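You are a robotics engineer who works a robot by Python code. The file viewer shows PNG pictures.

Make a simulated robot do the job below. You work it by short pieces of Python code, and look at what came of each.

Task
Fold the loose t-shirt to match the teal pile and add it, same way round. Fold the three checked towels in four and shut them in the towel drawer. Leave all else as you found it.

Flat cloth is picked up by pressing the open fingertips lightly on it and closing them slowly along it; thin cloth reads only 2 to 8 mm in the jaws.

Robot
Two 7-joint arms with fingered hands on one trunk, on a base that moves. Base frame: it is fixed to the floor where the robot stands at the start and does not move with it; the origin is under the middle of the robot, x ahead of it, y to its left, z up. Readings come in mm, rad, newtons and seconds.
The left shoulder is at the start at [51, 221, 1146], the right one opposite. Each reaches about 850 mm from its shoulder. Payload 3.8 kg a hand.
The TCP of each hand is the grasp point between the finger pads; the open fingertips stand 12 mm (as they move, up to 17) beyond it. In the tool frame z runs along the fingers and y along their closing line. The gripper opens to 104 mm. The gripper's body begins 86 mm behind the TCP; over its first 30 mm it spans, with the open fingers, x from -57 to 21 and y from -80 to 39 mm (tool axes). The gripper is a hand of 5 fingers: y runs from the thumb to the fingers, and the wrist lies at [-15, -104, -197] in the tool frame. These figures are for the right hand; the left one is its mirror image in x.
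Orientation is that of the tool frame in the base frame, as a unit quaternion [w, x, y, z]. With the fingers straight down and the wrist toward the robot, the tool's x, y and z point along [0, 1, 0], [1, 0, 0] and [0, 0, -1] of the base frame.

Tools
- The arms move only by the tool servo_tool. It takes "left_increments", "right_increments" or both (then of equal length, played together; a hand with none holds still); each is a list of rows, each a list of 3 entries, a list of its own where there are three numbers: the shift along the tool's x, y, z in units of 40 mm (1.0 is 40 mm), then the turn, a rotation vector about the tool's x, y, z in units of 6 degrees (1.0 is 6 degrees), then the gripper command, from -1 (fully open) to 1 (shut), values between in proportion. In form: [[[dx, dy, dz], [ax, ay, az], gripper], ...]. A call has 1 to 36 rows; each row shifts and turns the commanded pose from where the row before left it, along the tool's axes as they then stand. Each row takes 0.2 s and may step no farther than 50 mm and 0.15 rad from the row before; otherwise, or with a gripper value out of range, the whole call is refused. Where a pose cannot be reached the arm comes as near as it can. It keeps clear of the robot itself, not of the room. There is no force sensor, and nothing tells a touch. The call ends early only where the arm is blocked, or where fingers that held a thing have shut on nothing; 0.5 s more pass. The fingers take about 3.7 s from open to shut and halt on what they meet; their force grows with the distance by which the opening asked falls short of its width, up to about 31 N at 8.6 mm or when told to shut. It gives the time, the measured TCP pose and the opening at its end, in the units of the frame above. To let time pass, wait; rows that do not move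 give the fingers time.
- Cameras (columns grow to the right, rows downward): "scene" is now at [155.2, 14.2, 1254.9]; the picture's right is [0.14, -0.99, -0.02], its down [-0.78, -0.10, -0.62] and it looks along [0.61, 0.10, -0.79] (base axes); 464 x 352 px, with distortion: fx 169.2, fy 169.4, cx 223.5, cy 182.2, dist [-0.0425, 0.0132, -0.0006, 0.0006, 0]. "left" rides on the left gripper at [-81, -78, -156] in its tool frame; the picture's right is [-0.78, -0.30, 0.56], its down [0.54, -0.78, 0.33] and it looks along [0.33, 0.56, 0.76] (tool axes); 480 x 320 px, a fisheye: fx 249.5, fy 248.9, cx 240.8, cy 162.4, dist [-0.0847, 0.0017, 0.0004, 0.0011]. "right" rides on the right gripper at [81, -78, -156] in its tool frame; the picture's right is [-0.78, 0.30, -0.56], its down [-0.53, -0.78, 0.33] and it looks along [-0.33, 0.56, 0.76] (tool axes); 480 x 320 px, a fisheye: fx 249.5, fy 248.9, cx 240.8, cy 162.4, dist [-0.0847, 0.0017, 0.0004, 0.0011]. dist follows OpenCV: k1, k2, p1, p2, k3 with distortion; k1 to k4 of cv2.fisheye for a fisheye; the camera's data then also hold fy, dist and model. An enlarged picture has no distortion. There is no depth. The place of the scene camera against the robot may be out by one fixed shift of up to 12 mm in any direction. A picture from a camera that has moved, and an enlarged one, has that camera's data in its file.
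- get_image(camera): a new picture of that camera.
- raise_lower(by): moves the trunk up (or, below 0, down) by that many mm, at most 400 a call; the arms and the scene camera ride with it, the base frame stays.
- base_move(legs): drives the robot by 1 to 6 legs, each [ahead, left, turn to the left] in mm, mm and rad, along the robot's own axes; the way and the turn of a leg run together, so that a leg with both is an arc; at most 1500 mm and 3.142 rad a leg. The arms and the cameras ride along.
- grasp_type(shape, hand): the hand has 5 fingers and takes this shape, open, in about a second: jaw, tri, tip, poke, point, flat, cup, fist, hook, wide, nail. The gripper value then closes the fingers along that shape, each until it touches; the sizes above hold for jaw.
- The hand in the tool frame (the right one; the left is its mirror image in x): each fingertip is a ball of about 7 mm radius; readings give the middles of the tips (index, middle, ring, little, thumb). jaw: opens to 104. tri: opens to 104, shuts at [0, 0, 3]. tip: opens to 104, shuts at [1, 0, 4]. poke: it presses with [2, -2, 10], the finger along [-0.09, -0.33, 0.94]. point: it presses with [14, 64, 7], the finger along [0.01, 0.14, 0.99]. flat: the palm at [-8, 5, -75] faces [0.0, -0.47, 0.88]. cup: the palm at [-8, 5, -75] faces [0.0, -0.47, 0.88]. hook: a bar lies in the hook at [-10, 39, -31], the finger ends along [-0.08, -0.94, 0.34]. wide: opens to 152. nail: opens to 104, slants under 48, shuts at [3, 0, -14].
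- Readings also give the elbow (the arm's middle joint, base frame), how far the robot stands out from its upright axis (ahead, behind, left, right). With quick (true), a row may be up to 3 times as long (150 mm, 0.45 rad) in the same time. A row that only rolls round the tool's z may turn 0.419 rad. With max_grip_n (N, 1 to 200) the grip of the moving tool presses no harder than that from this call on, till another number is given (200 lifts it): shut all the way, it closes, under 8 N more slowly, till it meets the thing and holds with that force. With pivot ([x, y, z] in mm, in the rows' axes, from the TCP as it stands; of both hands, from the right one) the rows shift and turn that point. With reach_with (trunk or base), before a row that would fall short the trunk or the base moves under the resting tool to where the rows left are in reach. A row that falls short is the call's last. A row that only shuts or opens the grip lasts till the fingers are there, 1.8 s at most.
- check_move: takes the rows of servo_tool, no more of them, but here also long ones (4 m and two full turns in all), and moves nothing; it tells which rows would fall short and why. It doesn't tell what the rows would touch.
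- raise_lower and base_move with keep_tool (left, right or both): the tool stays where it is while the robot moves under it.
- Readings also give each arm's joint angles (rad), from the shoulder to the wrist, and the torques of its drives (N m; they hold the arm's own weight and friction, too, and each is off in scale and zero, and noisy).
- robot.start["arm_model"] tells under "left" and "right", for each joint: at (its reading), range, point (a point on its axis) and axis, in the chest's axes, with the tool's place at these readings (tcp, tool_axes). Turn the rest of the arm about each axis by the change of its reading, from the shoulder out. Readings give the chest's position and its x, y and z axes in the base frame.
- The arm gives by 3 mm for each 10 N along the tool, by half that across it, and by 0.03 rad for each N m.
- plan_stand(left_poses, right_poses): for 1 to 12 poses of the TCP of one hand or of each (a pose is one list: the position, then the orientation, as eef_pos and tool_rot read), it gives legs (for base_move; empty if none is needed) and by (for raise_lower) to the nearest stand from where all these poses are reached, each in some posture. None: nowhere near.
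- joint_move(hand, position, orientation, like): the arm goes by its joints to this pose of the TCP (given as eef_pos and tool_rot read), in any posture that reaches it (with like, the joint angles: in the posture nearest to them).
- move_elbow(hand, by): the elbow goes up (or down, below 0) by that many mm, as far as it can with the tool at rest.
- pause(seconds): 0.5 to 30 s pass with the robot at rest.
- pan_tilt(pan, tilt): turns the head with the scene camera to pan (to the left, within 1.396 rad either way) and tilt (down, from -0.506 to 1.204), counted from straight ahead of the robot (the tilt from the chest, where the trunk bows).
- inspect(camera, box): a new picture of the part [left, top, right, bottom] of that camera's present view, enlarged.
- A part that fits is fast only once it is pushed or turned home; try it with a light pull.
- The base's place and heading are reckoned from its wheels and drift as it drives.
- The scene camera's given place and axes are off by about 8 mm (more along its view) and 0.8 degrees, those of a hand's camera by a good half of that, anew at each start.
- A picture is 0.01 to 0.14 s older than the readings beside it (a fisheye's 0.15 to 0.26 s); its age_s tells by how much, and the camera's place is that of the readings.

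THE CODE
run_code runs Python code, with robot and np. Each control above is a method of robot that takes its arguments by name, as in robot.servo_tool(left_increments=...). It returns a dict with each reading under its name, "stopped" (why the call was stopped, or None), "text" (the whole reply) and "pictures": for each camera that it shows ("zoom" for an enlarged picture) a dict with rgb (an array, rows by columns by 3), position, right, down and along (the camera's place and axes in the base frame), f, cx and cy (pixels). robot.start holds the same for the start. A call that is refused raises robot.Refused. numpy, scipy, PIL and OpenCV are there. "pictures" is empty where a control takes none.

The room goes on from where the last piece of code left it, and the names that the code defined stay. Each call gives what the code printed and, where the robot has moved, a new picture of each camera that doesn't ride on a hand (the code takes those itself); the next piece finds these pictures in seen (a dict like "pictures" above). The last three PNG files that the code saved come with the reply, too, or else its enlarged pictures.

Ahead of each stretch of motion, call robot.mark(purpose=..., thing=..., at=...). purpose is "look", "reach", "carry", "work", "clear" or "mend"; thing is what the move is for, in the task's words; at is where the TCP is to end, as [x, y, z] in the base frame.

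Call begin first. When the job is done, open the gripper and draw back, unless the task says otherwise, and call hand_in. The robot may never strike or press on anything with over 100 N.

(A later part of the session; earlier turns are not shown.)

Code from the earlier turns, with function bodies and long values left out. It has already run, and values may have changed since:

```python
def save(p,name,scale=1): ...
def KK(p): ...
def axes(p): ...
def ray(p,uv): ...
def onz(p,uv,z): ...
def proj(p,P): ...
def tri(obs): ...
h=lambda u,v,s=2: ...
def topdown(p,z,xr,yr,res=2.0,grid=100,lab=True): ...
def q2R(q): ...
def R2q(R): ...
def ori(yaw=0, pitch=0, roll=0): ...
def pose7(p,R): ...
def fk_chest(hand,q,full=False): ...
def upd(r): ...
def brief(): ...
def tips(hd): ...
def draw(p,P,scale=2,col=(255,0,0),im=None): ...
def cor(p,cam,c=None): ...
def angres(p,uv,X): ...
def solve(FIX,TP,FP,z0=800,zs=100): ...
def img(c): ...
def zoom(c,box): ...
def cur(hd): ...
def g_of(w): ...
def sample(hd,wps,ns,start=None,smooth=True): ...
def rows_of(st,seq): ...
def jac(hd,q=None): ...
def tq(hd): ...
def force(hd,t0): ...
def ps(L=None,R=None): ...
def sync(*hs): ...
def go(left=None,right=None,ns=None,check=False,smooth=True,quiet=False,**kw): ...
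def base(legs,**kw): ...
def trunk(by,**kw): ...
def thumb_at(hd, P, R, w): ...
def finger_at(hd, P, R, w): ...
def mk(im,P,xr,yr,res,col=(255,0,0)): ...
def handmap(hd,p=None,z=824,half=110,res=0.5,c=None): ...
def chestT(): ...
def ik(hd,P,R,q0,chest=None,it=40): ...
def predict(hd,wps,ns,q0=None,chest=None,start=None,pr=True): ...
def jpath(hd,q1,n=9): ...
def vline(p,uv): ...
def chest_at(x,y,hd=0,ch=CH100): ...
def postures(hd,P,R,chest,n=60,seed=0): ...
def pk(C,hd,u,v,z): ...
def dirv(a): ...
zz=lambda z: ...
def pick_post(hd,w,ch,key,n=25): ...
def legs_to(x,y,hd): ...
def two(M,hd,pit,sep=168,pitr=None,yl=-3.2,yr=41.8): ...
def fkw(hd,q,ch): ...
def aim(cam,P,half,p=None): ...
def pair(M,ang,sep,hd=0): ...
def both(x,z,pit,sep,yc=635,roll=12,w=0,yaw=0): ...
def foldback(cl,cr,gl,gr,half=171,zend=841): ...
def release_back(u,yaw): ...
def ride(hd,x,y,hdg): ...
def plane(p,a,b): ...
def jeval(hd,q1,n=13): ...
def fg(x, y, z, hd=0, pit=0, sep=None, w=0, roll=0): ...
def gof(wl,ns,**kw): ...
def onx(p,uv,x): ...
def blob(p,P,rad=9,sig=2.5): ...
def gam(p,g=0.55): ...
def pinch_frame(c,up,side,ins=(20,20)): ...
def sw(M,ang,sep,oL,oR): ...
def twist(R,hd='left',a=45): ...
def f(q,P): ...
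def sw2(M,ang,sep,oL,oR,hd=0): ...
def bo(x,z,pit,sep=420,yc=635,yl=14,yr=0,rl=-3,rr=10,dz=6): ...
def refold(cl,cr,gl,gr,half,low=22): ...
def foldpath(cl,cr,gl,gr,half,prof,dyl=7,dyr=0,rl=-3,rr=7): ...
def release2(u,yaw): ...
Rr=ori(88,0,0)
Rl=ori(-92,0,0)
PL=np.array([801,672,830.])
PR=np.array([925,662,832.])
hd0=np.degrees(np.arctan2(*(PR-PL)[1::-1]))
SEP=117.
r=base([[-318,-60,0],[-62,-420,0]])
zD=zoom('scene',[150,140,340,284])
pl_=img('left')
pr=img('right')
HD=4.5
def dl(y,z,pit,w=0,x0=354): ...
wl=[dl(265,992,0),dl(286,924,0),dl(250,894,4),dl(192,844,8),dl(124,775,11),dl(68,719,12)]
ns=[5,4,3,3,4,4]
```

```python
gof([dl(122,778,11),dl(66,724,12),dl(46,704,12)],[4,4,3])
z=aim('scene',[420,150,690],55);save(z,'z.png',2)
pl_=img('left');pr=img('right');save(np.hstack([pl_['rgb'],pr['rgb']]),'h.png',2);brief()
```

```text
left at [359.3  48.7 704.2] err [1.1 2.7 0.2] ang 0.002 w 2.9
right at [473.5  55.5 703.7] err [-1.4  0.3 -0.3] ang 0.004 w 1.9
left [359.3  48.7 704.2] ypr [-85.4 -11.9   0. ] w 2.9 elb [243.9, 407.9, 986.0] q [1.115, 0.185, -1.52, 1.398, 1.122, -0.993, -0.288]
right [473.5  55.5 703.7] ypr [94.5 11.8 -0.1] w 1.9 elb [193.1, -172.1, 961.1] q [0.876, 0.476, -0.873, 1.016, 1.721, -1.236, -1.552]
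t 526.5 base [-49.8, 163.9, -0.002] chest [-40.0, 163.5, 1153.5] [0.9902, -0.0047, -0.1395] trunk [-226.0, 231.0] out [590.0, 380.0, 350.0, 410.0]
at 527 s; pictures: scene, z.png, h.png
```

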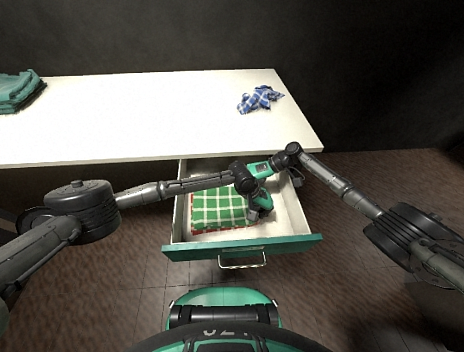

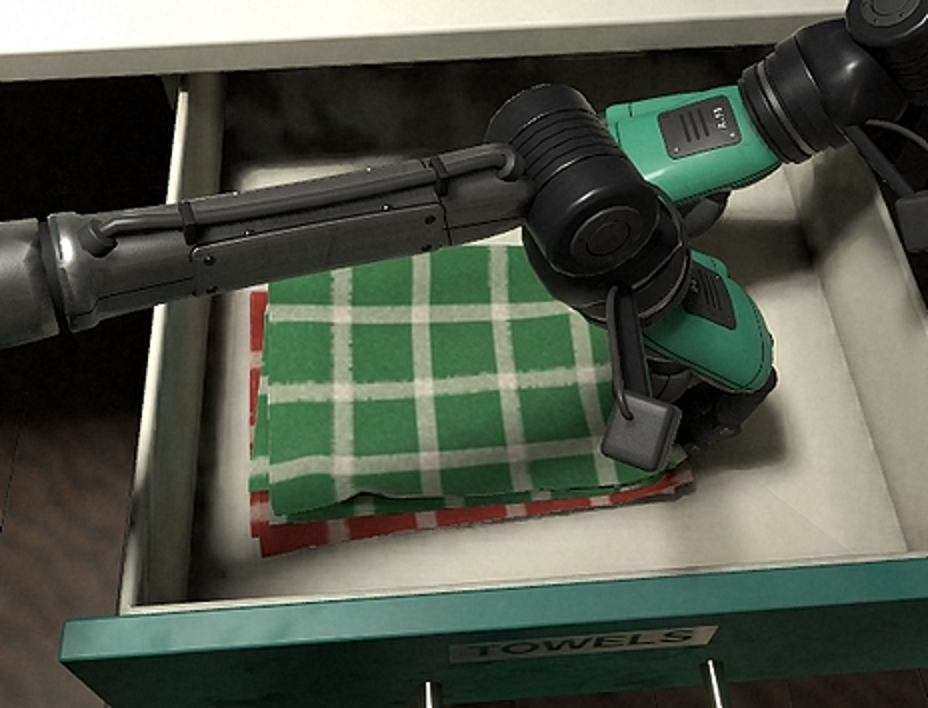

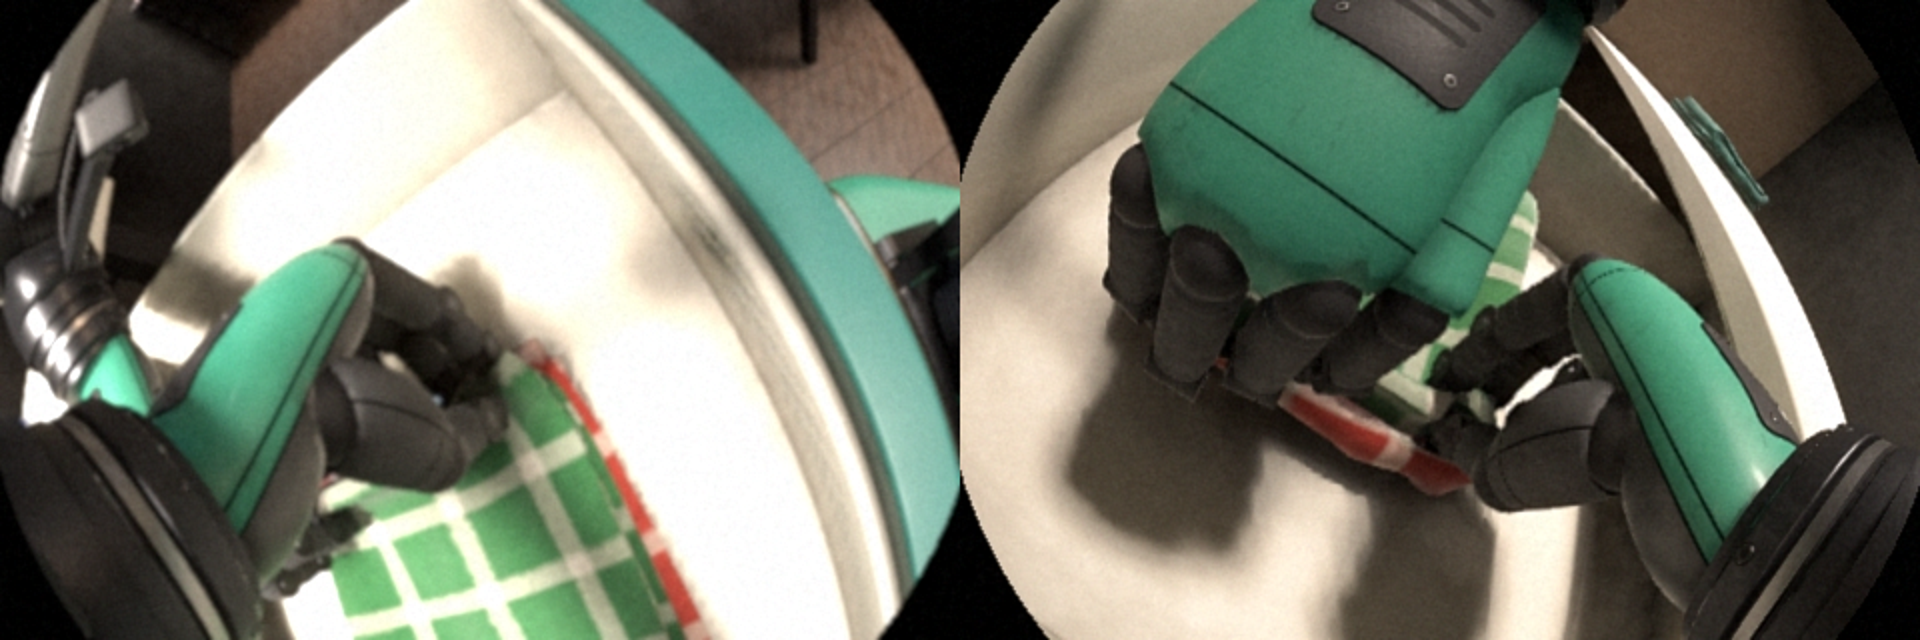

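```python
a=[dl(36,704,12,w=24),dl(14,712,6,w=30),dl(22,850,0,w=36)]
WL=[w[0] for w in a]+[([400,210,905],ori(-55,0,0),38),([440,350,930],ori(-20,5,0),38)]
WR=[w[1] for w in a]+[([470,-40,920],ori(45,3,0),44),([480,-130,960],ori(0,5,0),50)]
ns=[5,3,5,6,6]
predict('left',WL,ns);predict('right',WR,ns)
if go(left=WL,right=WR,ns=ns,check=True):
    robot.mark(purpose='clear',thing='green checked towel',at=[440,350,930])
    go(left=WL,right=WR,ns=ns)
    z=aim('scene',[420,160,690],42);save(z,'z.png',2);brief()
    save(np.hstack([aim('left',[415,170,680],70)['rgb'],aim('right',[420,150,680],60)['rgb']]),'h.png',2)
    zb0=aim('scene',[910,-40,850],22);save(zb0,'b.png',2)
```

```text
left [359.  36. 704.] e 0 0.00 elb [244. 396. 985.] wr [369.  98. 919.] [ 1.12  0.14 -1.52  1.36  1.12 -0.99 -0.29]
left [361.  14. 712.] e 0 0.00 elb [241. 395. 980.] wr [369.  98. 919.] [ 1.09  0.14 -1.49  1.36  1.14 -0.91 -0.32]
left [360.  22. 850.] e 0 0.00 elb [ 259.  437. 1021.] wr [ 367.  127. 1047.] [ 1.23  0.28 -1.34  1.68  1.24 -1.06 -0.2 ]
left [400. 210. 905.] e 0 0.00 elb [ 191.  588. 1057.] wr [ 352.  304. 1102.] [ 1.21  0.86 -1.17  2.09  1.17 -1.1   0.2 ]
left [440. 350. 930.] e 0 0.00 elb [ 112.  650. 1094.] wr [ 331.  406. 1117.] [ 1.14  1.23 -1.05  2.21  0.97 -1.05  0.68]
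right [476.  45. 704.] e 0 0.00 elb [ 194. -174.  963.] wr [502. -96. 875.] [ 0.88  0.48 -0.86  0.99  1.73 -1.25 -1.58]
right [477.  23. 712.] e 0 0.00 elb [ 194. -188.  972.] wr [ 502. -100.  897.] [ 0.91  0.54 -0.9   1.07  1.66 -1.26 -1.49]
right [477.  31. 850.] e 0 0.00 elb [ 206. -218. 1017.] wr [ 500.  -72. 1047.] [ 1.08  0.65 -0.9   1.41  1.62 -1.41 -1.11]
right [470. -40. 920.] e 0 0.00 elb [ 125. -305. 1053.] wr [ 399. -132. 1111.] [ 0.94  1.07 -0.76  1.9   1.37 -1.08 -0.15]
right [ 480. -130.  960.] e 0 0.00 elb [  93. -328. 1085.] wr [ 359. -145. 1147.] [ 0.93  1.24 -0.7   2.06  0.94 -1.21  0.73]
max step 42 mm 0.144 rad; every row is in reach
left at [439.2 351.8 929.5] err [-0.8  1.8 -0.5] ang 0.003 w 36.7
right at [ 479.7 -127.9  961. ] err [-0.3  2.1  1. ] ang 0.006 w 49.0
left [439.2 351.8 929.5] ypr [-19.9   5.   -0.1] w 36.7 elb [109.9, 651.1, 1092.2] q [1.108, 1.23, -1.021, 2.213, 0.97, -1.058, 0.674]
right [ 479.7 -127.9  961. ] ypr [-0.2  5.3 -0.1] w 49.0 elb [92.8, -328.1, 1084.9] q [0.932, 1.241, -0.703, 2.07, 0.935, -1.218, 0.744]
t 532.7 base [-49.8, 163.9, -0.002] chest [-40.0, 163.6, 1153.2] [0.9902, -0.0047, -0.1398] trunk [-226.0, 231.0] out [590.0, 380.0, 560.0, 570.0]
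at 533 s; pictures: scene, z.png, h.png, b.png
```

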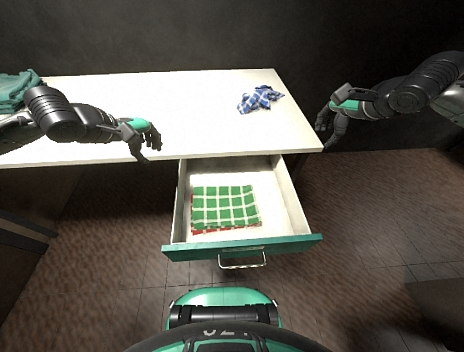

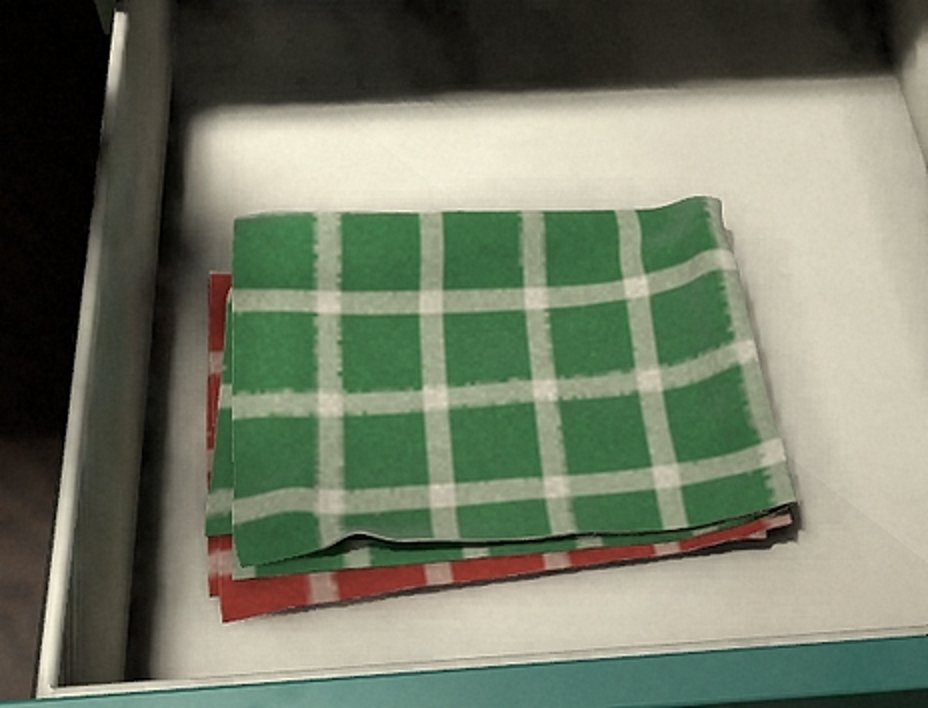

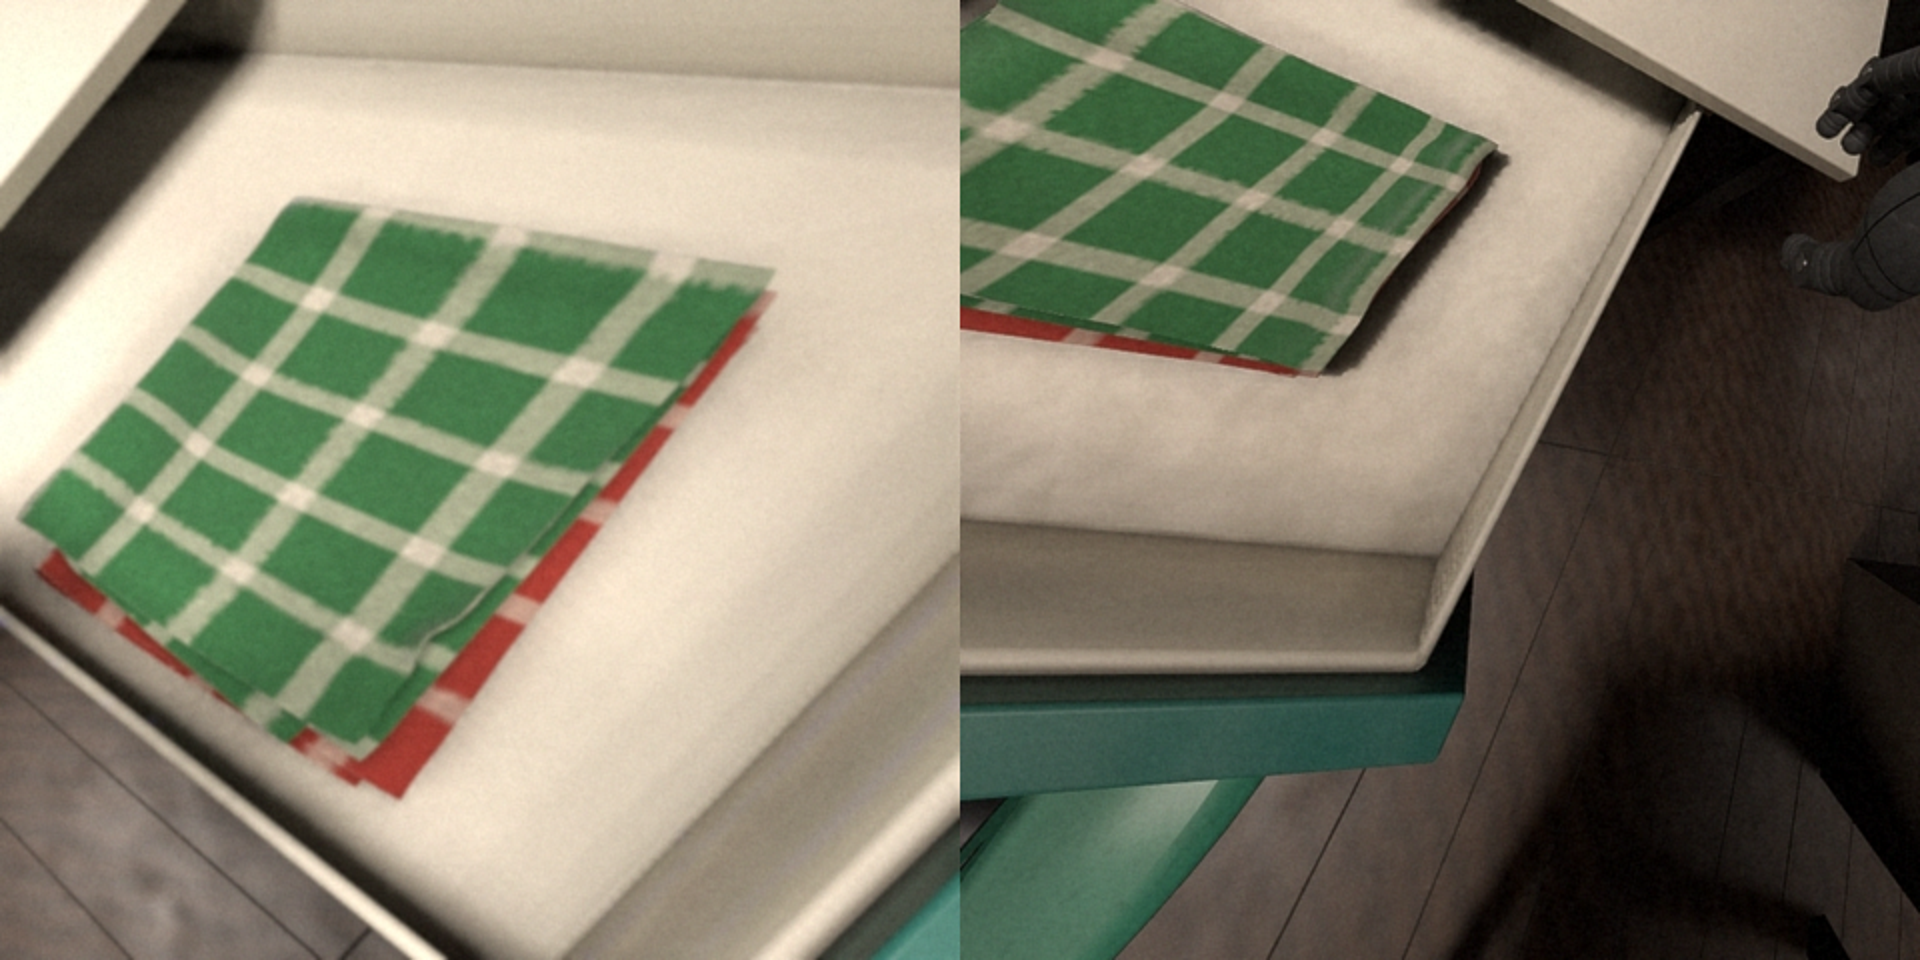

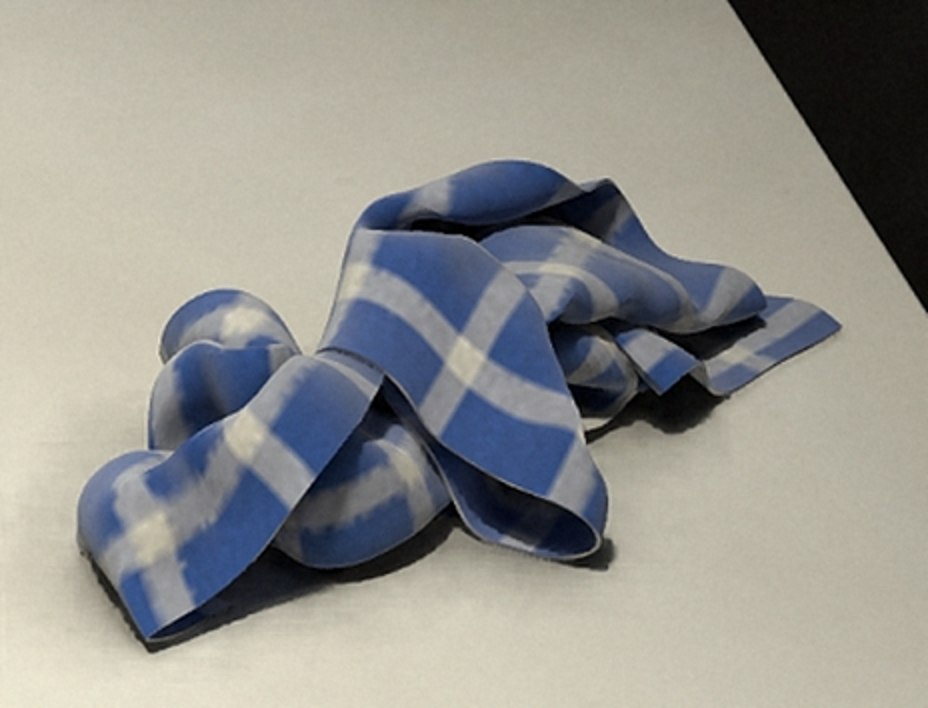

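```python
robot.mark(purpose='reach',thing='blue checked towel',at=[900,40,840])
upd(robot.pan_tilt(pan=0.0,tilt=0.65))
r=base([[50,410,0],[335,25,0.002]]);print(r['stopped']);brief()
p=img('scene');save(p,'s.png',2)
zb=aim('scene',[900,-30,850],26,p);save(zb,'b.png',2)
pr=img('right');save(pr,'r.png',2)
```

```text
None
left [837.1 785.5 930. ] ypr [-19.9   5.   -0.1] w 36.7 elb [509.0, 1085.1, 1091.9] q [1.108, 1.229, -1.021, 2.211, 0.97, -1.059, 0.674]
right [877.  306.6 961.9] ypr [-0.2  5.3 -0.1] w 49.0 elb [491.9, 106.1, 1084.9] q [0.932, 1.239, -0.703, 2.068, 0.935, -1.22, 0.744]
t 539.5 base [346.4, 597.4, -0.001] chest [357.1, 597.6, 1153.5] [0.9903, -0.0043, -0.1389] trunk [-226.0, 230.0] out [590.0, 360.0, 560.0, 570.0]
at 539 s; pictures: scene, s.png, b.png, r.png
```

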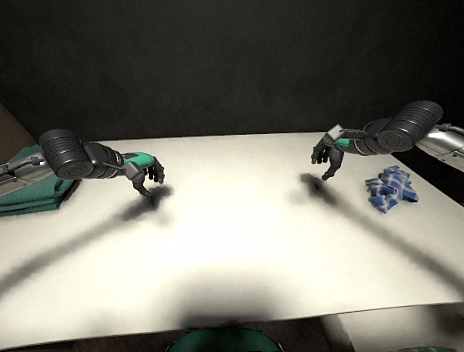

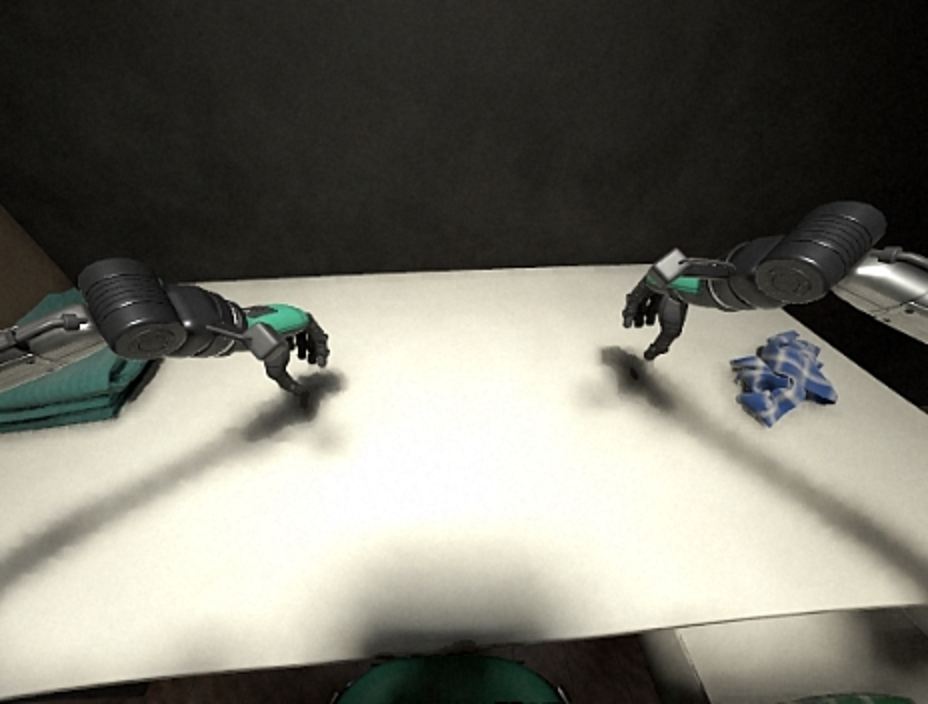

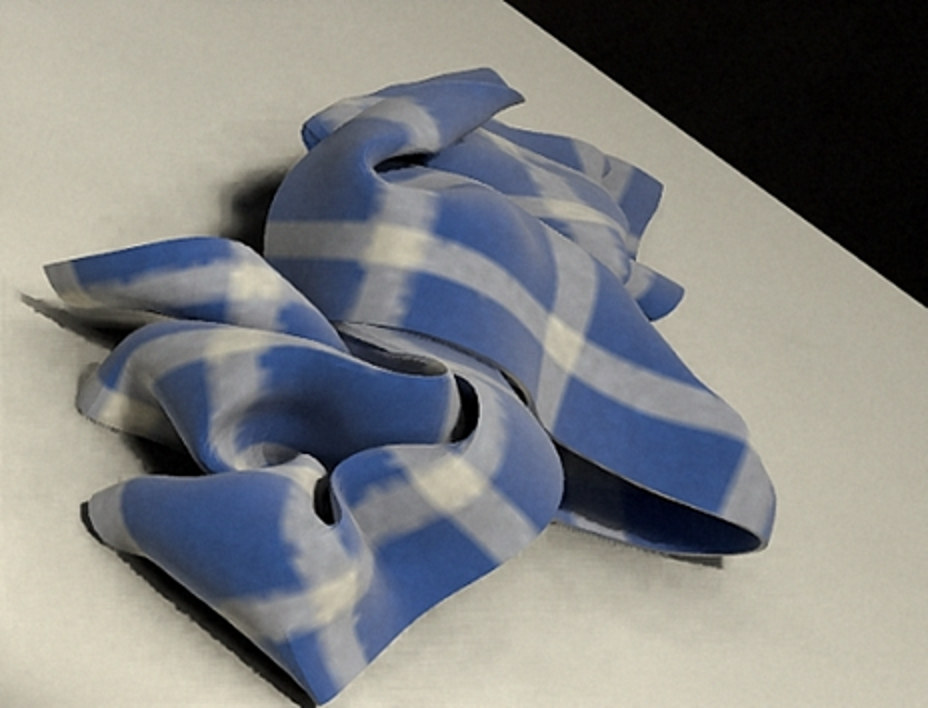

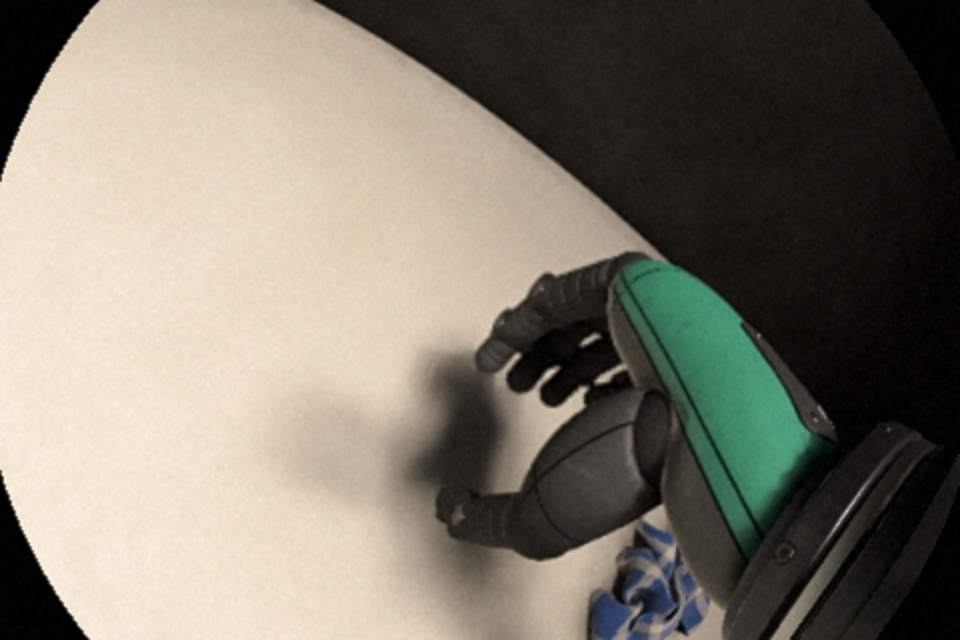

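```python
for z0 in (823,845): print(z0,[onz(zb,h(u,v),z0)[0].round() for u,v in [(45,266),(20,297),(230,238),(70,300),(80,405),(88,505),(322,705)]])
for o in [(-70,20,0),(-80,25,0),(-90,25,0),(-60,25,0)]:
    print(o);predict('right',[([905,200,940],ori(o[0]/2,12,0),40),([925,100,905],ori(*o),36),([935,40,840],ori(*o),36)],[7,7,4])
```

```text
823 [array([964.,  31., 823.]), array([951.,  47., 823.]), array([975., -33., 823.]), array([950.,  33., 823.]), array([908.,  57., 823.]), array([872.,  78., 823.]), array([807.,  61., 823.])]
845 [array([942.,  59., 845.]), array([930.,  74., 845.]), array([953.,  -3., 845.]), array([928.,  61., 845.]), array([889.,  83., 845.]), array([854., 104., 845.]), array([792.,  87., 845.])]
(-70, 20, 0)
right [905. 200. 940.] e 0 0.00 elb [ 494.  110. 1073.] wr [ 779.  270. 1111.] [ 0.89  1.21 -0.74  1.94  0.54 -1.39  1.23]
right [925. 100. 905.] e 0 0.00 elb [ 542.  147. 1039.] wr [ 854.  251. 1055.] [ 0.96  0.97 -0.82  1.55  0.17 -1.66  1.53]
right [935.  40. 840.] e 0 0.00 elb [ 540.  151. 1028.] wr [864. 191. 990.] [ 0.91  0.95 -0.84  1.31  0.15 -1.41  1.56]
(-80, 25, 0)
right [905. 200. 940.] e 0 0.00 elb [ 504.  116. 1067.] wr [ 786.  281. 1111.] [ 0.91  1.16 -0.75  1.93  0.5  -1.49  1.28]
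right [925. 100. 905.] e 0 0.00 elb [ 567.  169. 1031.] wr [ 879.  273. 1040.] [ 1.02  0.86 -0.88  1.44  0.04 -1.8   1.62]
right [935.  40. 840.] e 0 0.00 elb [ 565.  174. 1020.] wr [889. 213. 975.] [ 0.98  0.84 -0.9   1.18  0.03 -1.55  1.67]
(-90, 25, 0)
right [905. 200. 940.] e 0 0.00 elb [ 514.  123. 1061.] wr [ 793.  291. 1111.] [ 0.94  1.11 -0.76  1.91  0.46 -1.57  1.33]
right [925. 100. 905.] e 0 0.00 elb [ 592.  192. 1032.] wr [ 910.  278. 1040.] [ 1.1   0.76 -0.9   1.27  0.02 -1.9   1.68]
right [935.  40. 840.] e 0 0.00 elb [ 595.  201. 1022.] wr [920. 218. 975.] [ 1.07  0.72 -0.92  0.98  0.01 -1.64  1.72]
(-60, 25, 0)
right [905. 200. 940.] e 0 0.00 elb [ 484.  105. 1081.] wr [ 773.  259. 1111.] [ 0.87  1.25 -0.72  1.95  0.59 -1.3   1.17]
right [925. 100. 905.] e 0 0.00 elb [ 515.  130. 1043.] wr [ 823.  247. 1040.] [ 0.87  1.07 -0.81  1.67  0.13 -1.51  1.52]
right [935.  40. 840.] e 0 0.00 elb [ 513.  134. 1031.] wr [833. 187. 975.] [ 0.81  1.05 -0.84  1.43  0.08 -1.26  1.57]
at 539 s; pictures: none, as the robot has not moved
```

```python
W=[([905,210,945],ori(-35,12,0),42),([930,125,910],ori(-72,20,0),36)]
if go(right=W,ns=[6,6],check=True):
    go(right=W,ns=[6,6])
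    pr=img('right');zr=aim('right',[945,30,845],65,pr);save(zr,'r.png',2)
    zb2=aim('scene',[935,30,845],14);save(zb2,'b.png',2)
```

```text
max step 18 mm 0.110 rad; every row is in reach
right at [931.2 125.7 909.5] err [ 1.2  0.7 -0.5] ang 0.006 w 35.8
at 542 s; pictures: scene, r.png, b.png
```

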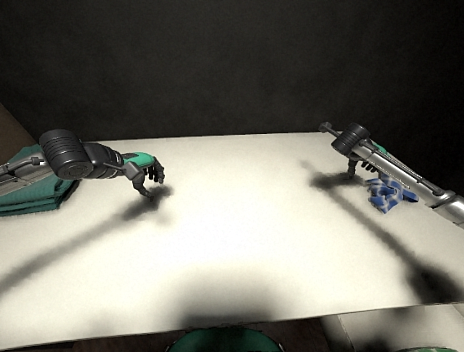

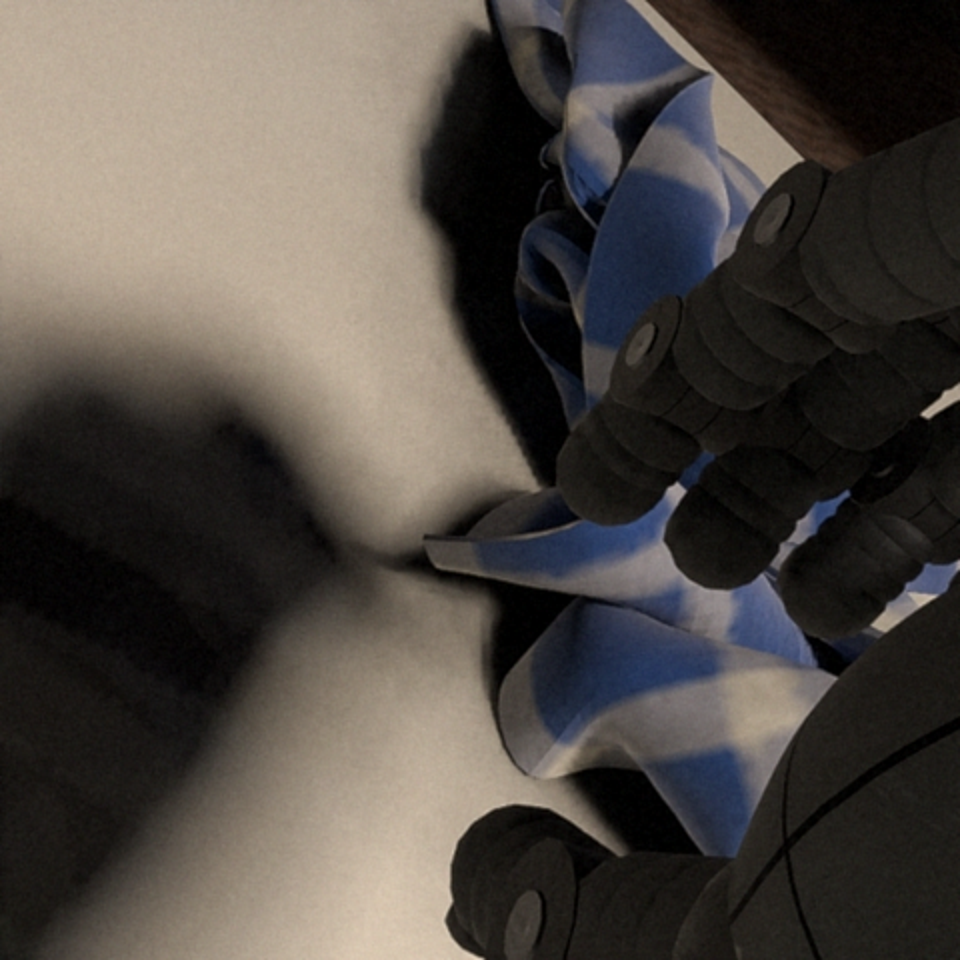

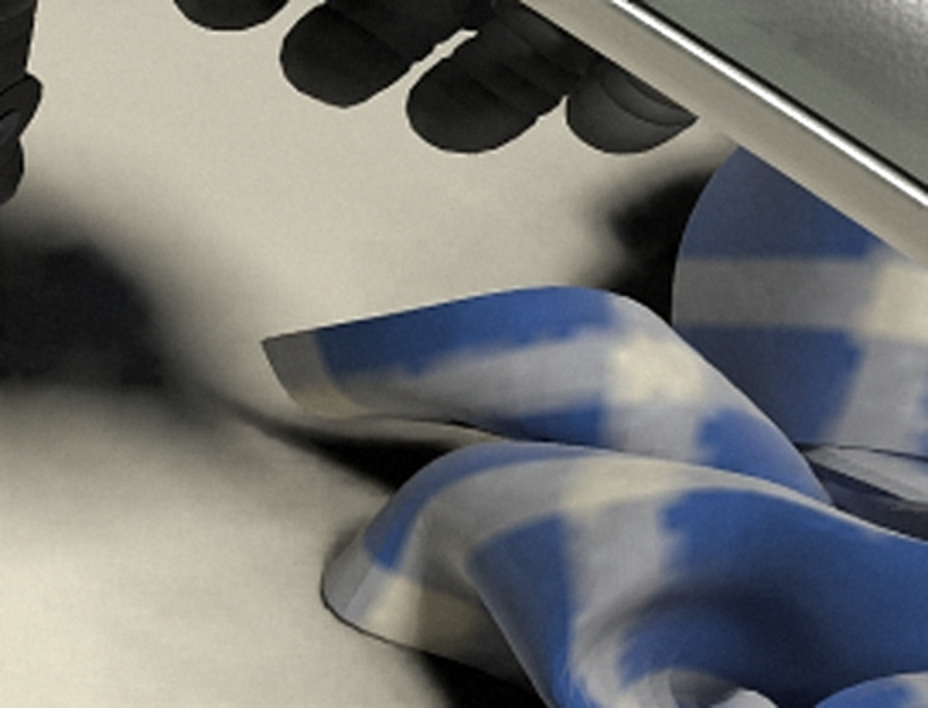

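```python
pts={'tip':((261,341),(424,537)),'border top':((316,331),(470,542)),'low tip':((305,410),(436,568)),'cross':((655,375),(700,590)),'hump tip':((322,590),(500,715)),'hump cross':((625,480),(765,715))}
for k,(a,b) in pts.items(): print(k,tri([(zb2,h(*a)),(zr,h(*b))]))
save(aim('right',[945,35,845],30,pr),'r.png',2)
```

```text
tip (array([946.487,  53.681, 840.331]), [0.1, 0.1])
border top (array([940.769,  53.903, 847.627]), [0.7, 0.7])
low tip (array([939.957,  45.819, 830.98 ]), [0.7, 0.7])
cross (array([907.557,  41.732, 868.469]), [3.6, 3.6])
hump tip (array([913.169,  51.452, 819.542]), [0.8, 0.8])
hump cross (array([888.607,  56.943, 868.329]), [1.4, 1.4])
at 542 s; pictures: r.png
```

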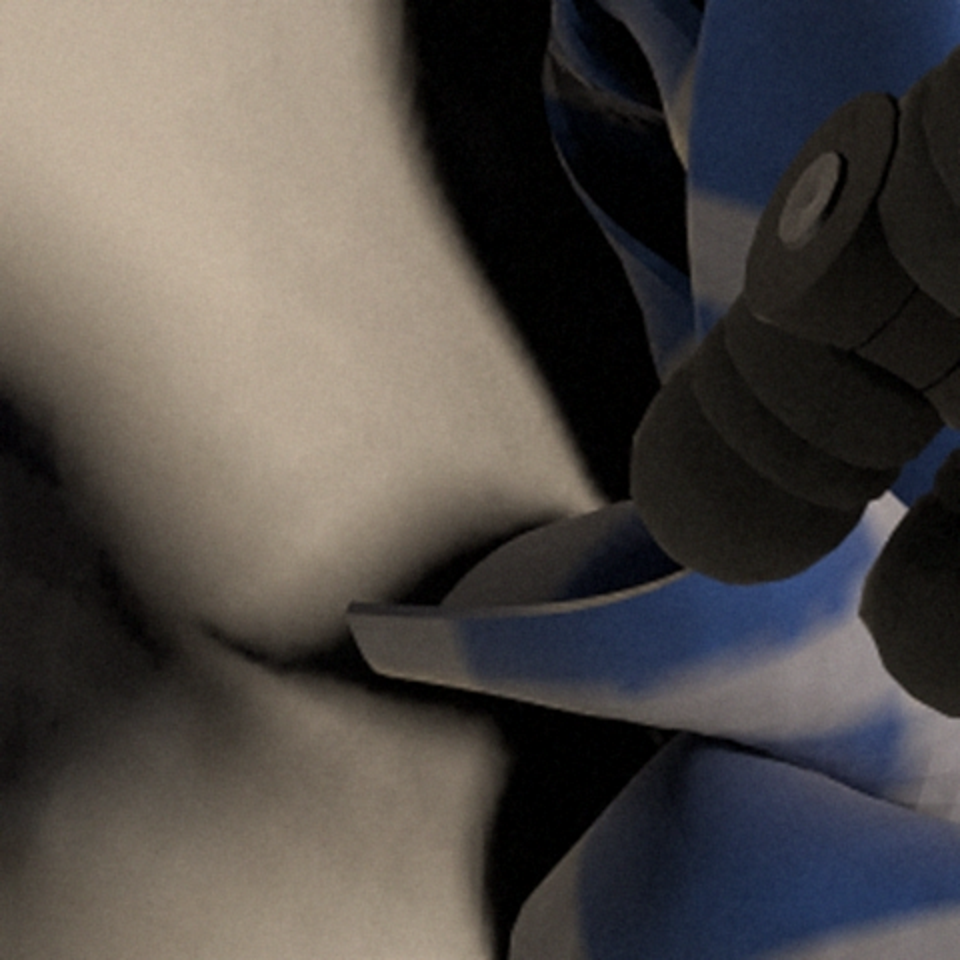

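```python
Rb=ori(-68,18,0);Pg=np.array([931,43,838.])
W=[(Pg+[-2,6,42],Rb,34),(Pg,Rb,34),(Pg,Rb,8),(Pg,Rb,0),(Pg,Rb,0)];ns=[4,3,5,2,2]
WU=[(Pg+zz(70),Rb,0),([925,170,1100],ori(-35,22,0),0),([885,400,1340],ori(10,42,0),0),([870,540,1435],ori(40,50,0),0)]
predict('right',W+WU,ns+[3,7,9,6])
if go(right=W,ns=ns,check=True):
    go(right=W,ns=ns)
    save(aim('right',Pg,70),'r.png',2);save(aim('scene',Pg,18),'b.png',2)
```

```text
right [929.  49. 880.] e 0 0.00 elb [ 530.  137. 1044.] wr [ 855.  192. 1035.] [ 0.93  1.03 -0.8   1.43  0.24 -1.47  1.49]
right [931.  43. 838.] e 0 0.00 elb [ 532.  144. 1031.] wr [857. 186. 993.] [ 0.89  0.99 -0.83  1.35  0.2  -1.38  1.54]
right [931.  43. 838.] e 0 0.00 elb [ 532.  144. 1031.] wr [857. 186. 993.] [ 0.89  0.99 -0.83  1.35  0.2  -1.38  1.54]
right [931.  43. 838.] e 0 0.00 elb [ 532.  144. 1031.] wr [857. 186. 993.] [ 0.89  0.99 -0.83  1.35  0.2  -1.38  1.54]
right [931.  43. 838.] e 0 0.00 elb [ 532.  144. 1031.] wr [857. 186. 993.] [ 0.89  0.99 -0.83  1.35  0.2  -1.38  1.54]
right [931.  43. 908.] e 0 0.00 elb [ 532.  135. 1052.] wr [ 857.  186. 1063.] [ 0.97  1.04 -0.79  1.44  0.26 -1.49  1.43]
right [ 925.  170. 1100.] e 0 0.00 elb [ 516.  112. 1103.] wr [ 777.  256. 1244.] [ 1.17  1.19 -0.65  1.9   0.57 -1.52  1.01]
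right [ 885.  400. 1340.] e 0 0.00 elb [ 603.  168. 1153.] wr [ 681.  349. 1417.] [ 1.61  0.84 -0.53  1.97  0.9  -1.45  0.6 ]
right [ 870.  540. 1435.] e 0 0.00 elb [ 656.  246. 1190.] wr [ 712.  388. 1482.] [ 1.77  0.51 -0.51  1.68  1.15 -1.24  0.33]
max step 28 mm 0.020 rad; every row is in reach
right at [932.3  43.3 837.6] err [ 1.3  0.3 -0.4] ang 0.001 w 5.3
at 547 s; pictures: scene, r.png, b.png
```

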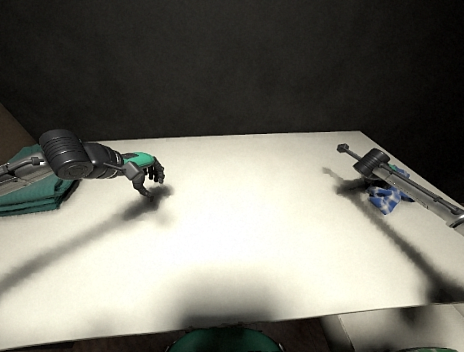

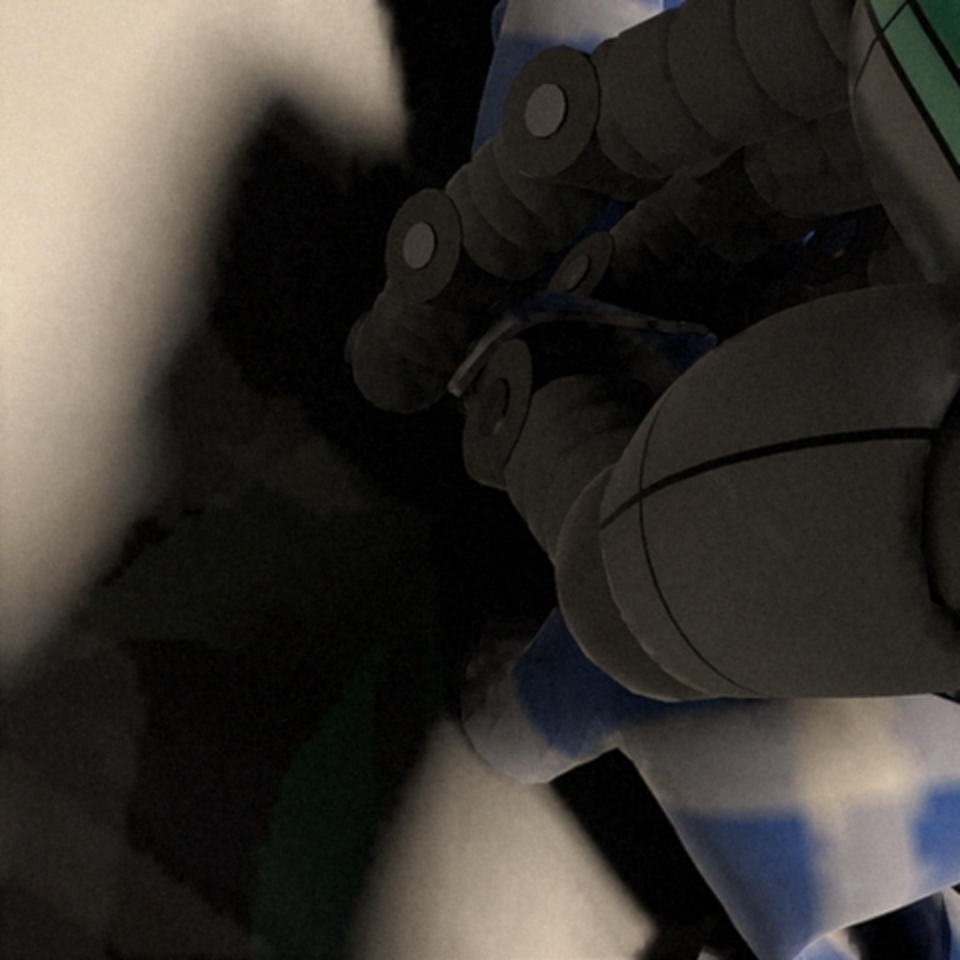

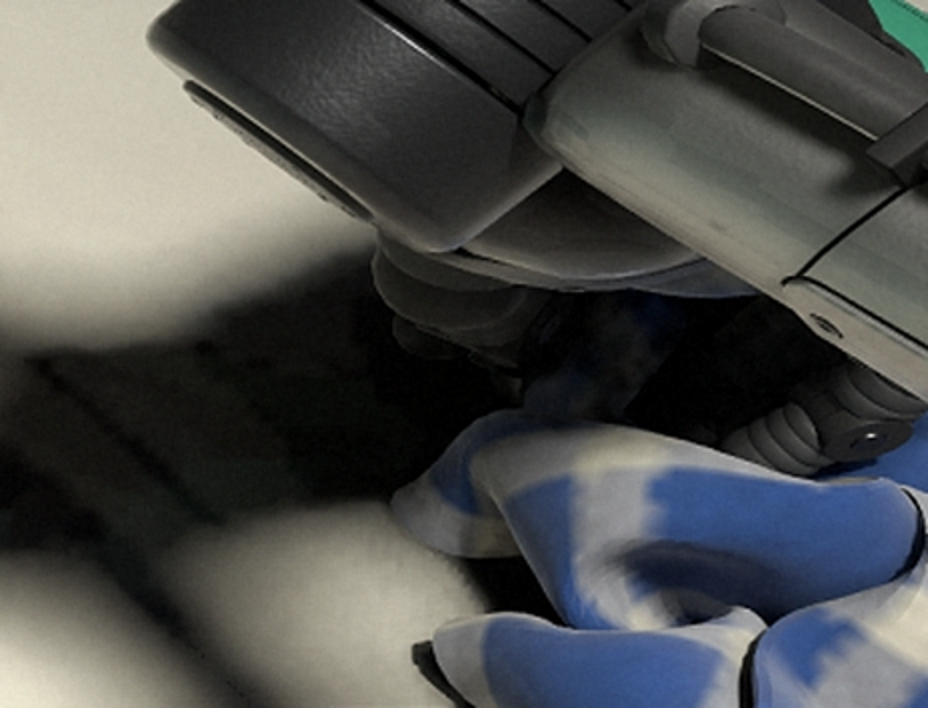

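```python
WL=[([835,784,942],ori(-17,4,-10),36),([830,780,975],ori(-10,2,-35),36),([828,775,1005],ori(-3,0,-60),36),([828,770,1015],ori(0,0,-74),36)]
ns=[3,7,9,6]
if go(left=WL,right=WU,ns=ns,check=True):
    robot.mark(purpose='work',thing='blue checked towel (unfold it)',at=[870,540,1435])
    go(left=WL,right=WU,ns=ns)
    upd(robot.pan_tilt(pan=0.0,tilt=0.35))
    robot.pause(seconds=1.0)
    zs=aim('scene',[870,545,1130],115);save(zs,'z.png',2);pl_=img('left');save(pl_,'l.png',2);save(img('right'),'r.png',2)
```

```text
max step 40 mm 0.095 rad; every row is in reach
left at [ 829.3  770.2 1014.7] err [ 1.3  0.2 -0.3] ang 0.002 w 35.8
right at [ 871.3  541.8 1434.5] err [ 1.3  1.8 -0.5] ang 0.002 w 1.7
at 556 s; pictures: scene, z.png, l.png, r.png
```

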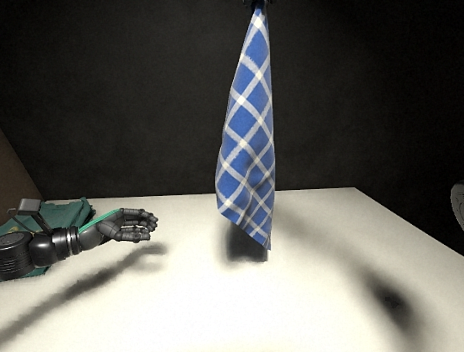

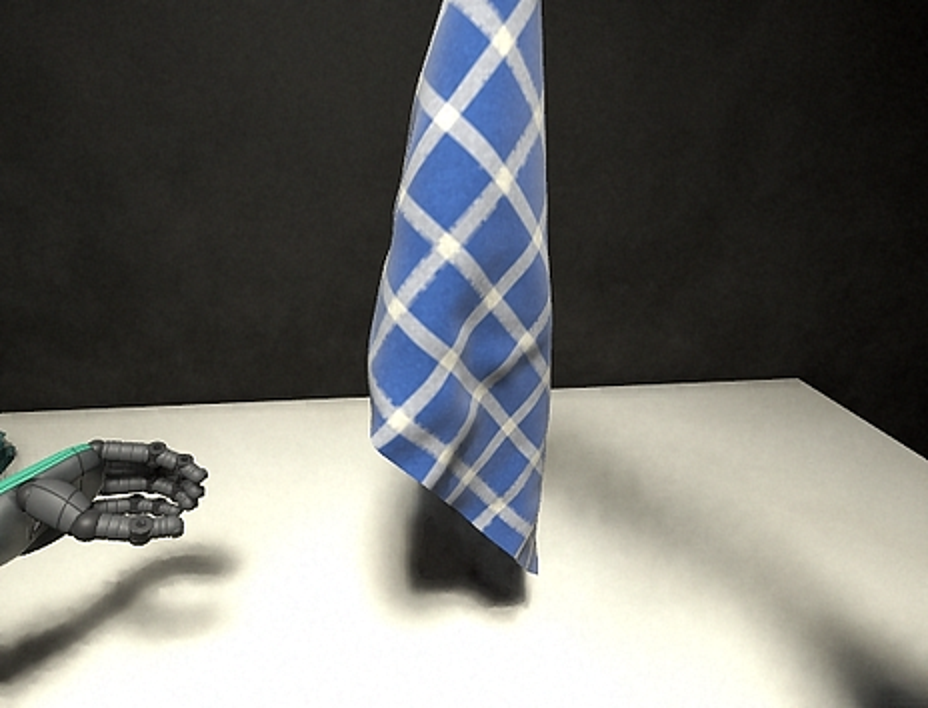

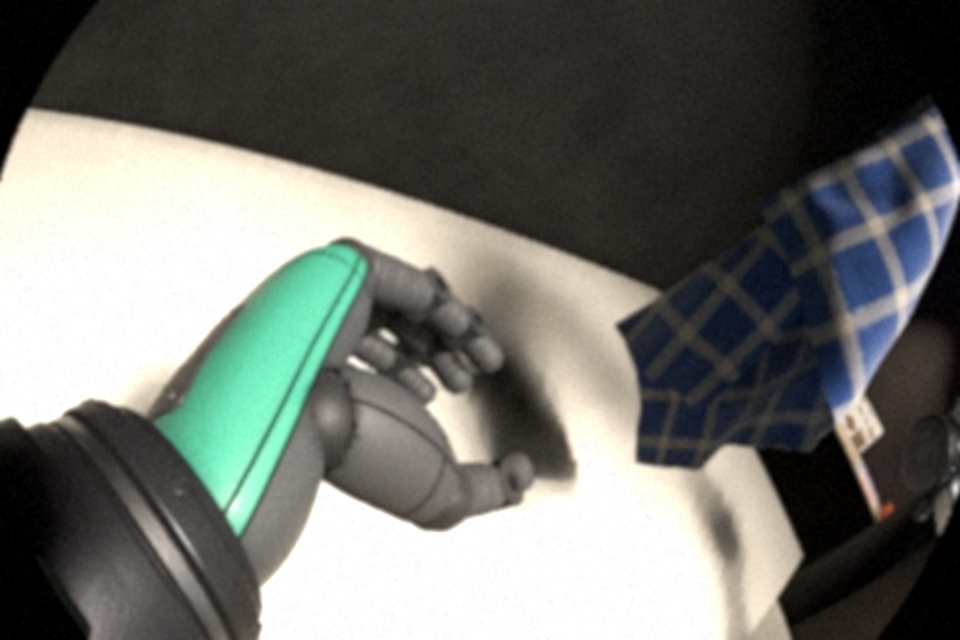

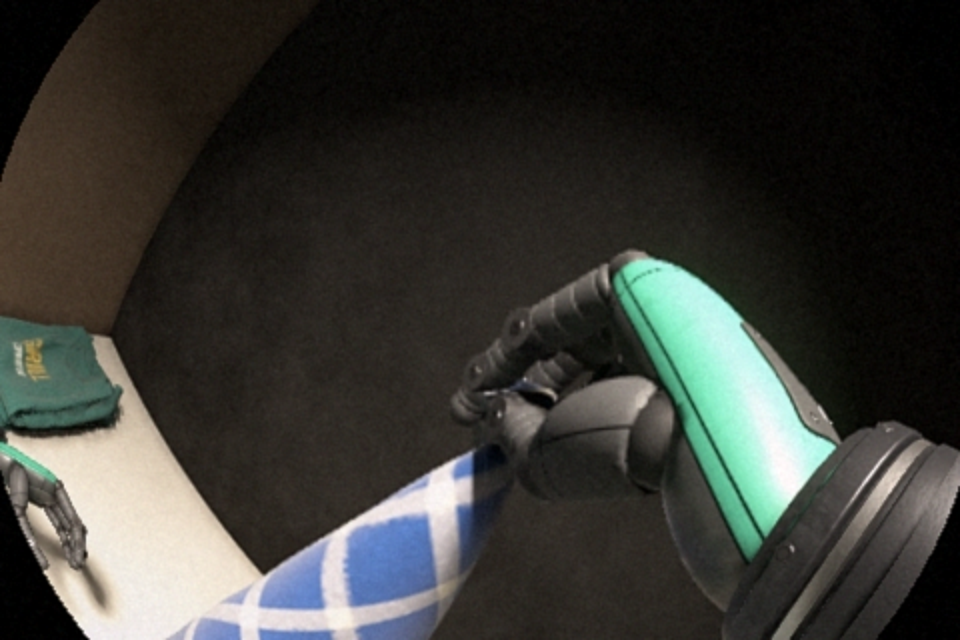

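```python
zl=zoom('left',[290,100,430,240]);save(gam(zl,0.6),'l.png',2)
o=np.array(zl['position']);print(o)
for nm,uv in {'C4':(618,325),'low1':(640,462),'low2':(700,468),'C2':(762,212)}.items():
    v=np.array(ray(pl_,h(*uv))).reshape(-1)[-3:];v/=np.linalg.norm(v)
    print(nm,[(o+v*t).round().tolist() for t in (400,450,500,550)])
print('C3',tri([(zs,h(538,573)),(pl_,h(700,468))]),tri([(zs,h(538,573)),(pl_,h(640,462))]))
```

```text
[ 749.606  899.462 1135.399]
C4 [[932.0, 572.0, 995.0], [955.0, 531.0, 978.0], [978.0, 490.0, 960.0], [1000.0, 449.0, 943.0]]
low1 [[832.0, 554.0, 950.0], [842.0, 511.0, 927.0], [852.0, 468.0, 904.0], [862.0, 425.0, 881.0]]
low2 [[804.0, 532.0, 986.0], [810.0, 487.0, 967.0], [817.0, 441.0, 949.0], [824.0, 395.0, 930.0]]
C2 [[934.0, 545.0, 1145.0], [957.0, 500.0, 1147.0], [980.0, 456.0, 1148.0], [1003.0, 412.0, 1149.0]]
C3 (array([808.483, 480.742, 961.911]), [4.0, 4.0]) (array([853.706, 461.337, 900.32 ]), [0.1, 0.1])
at 560 s; pictures: l.png
```

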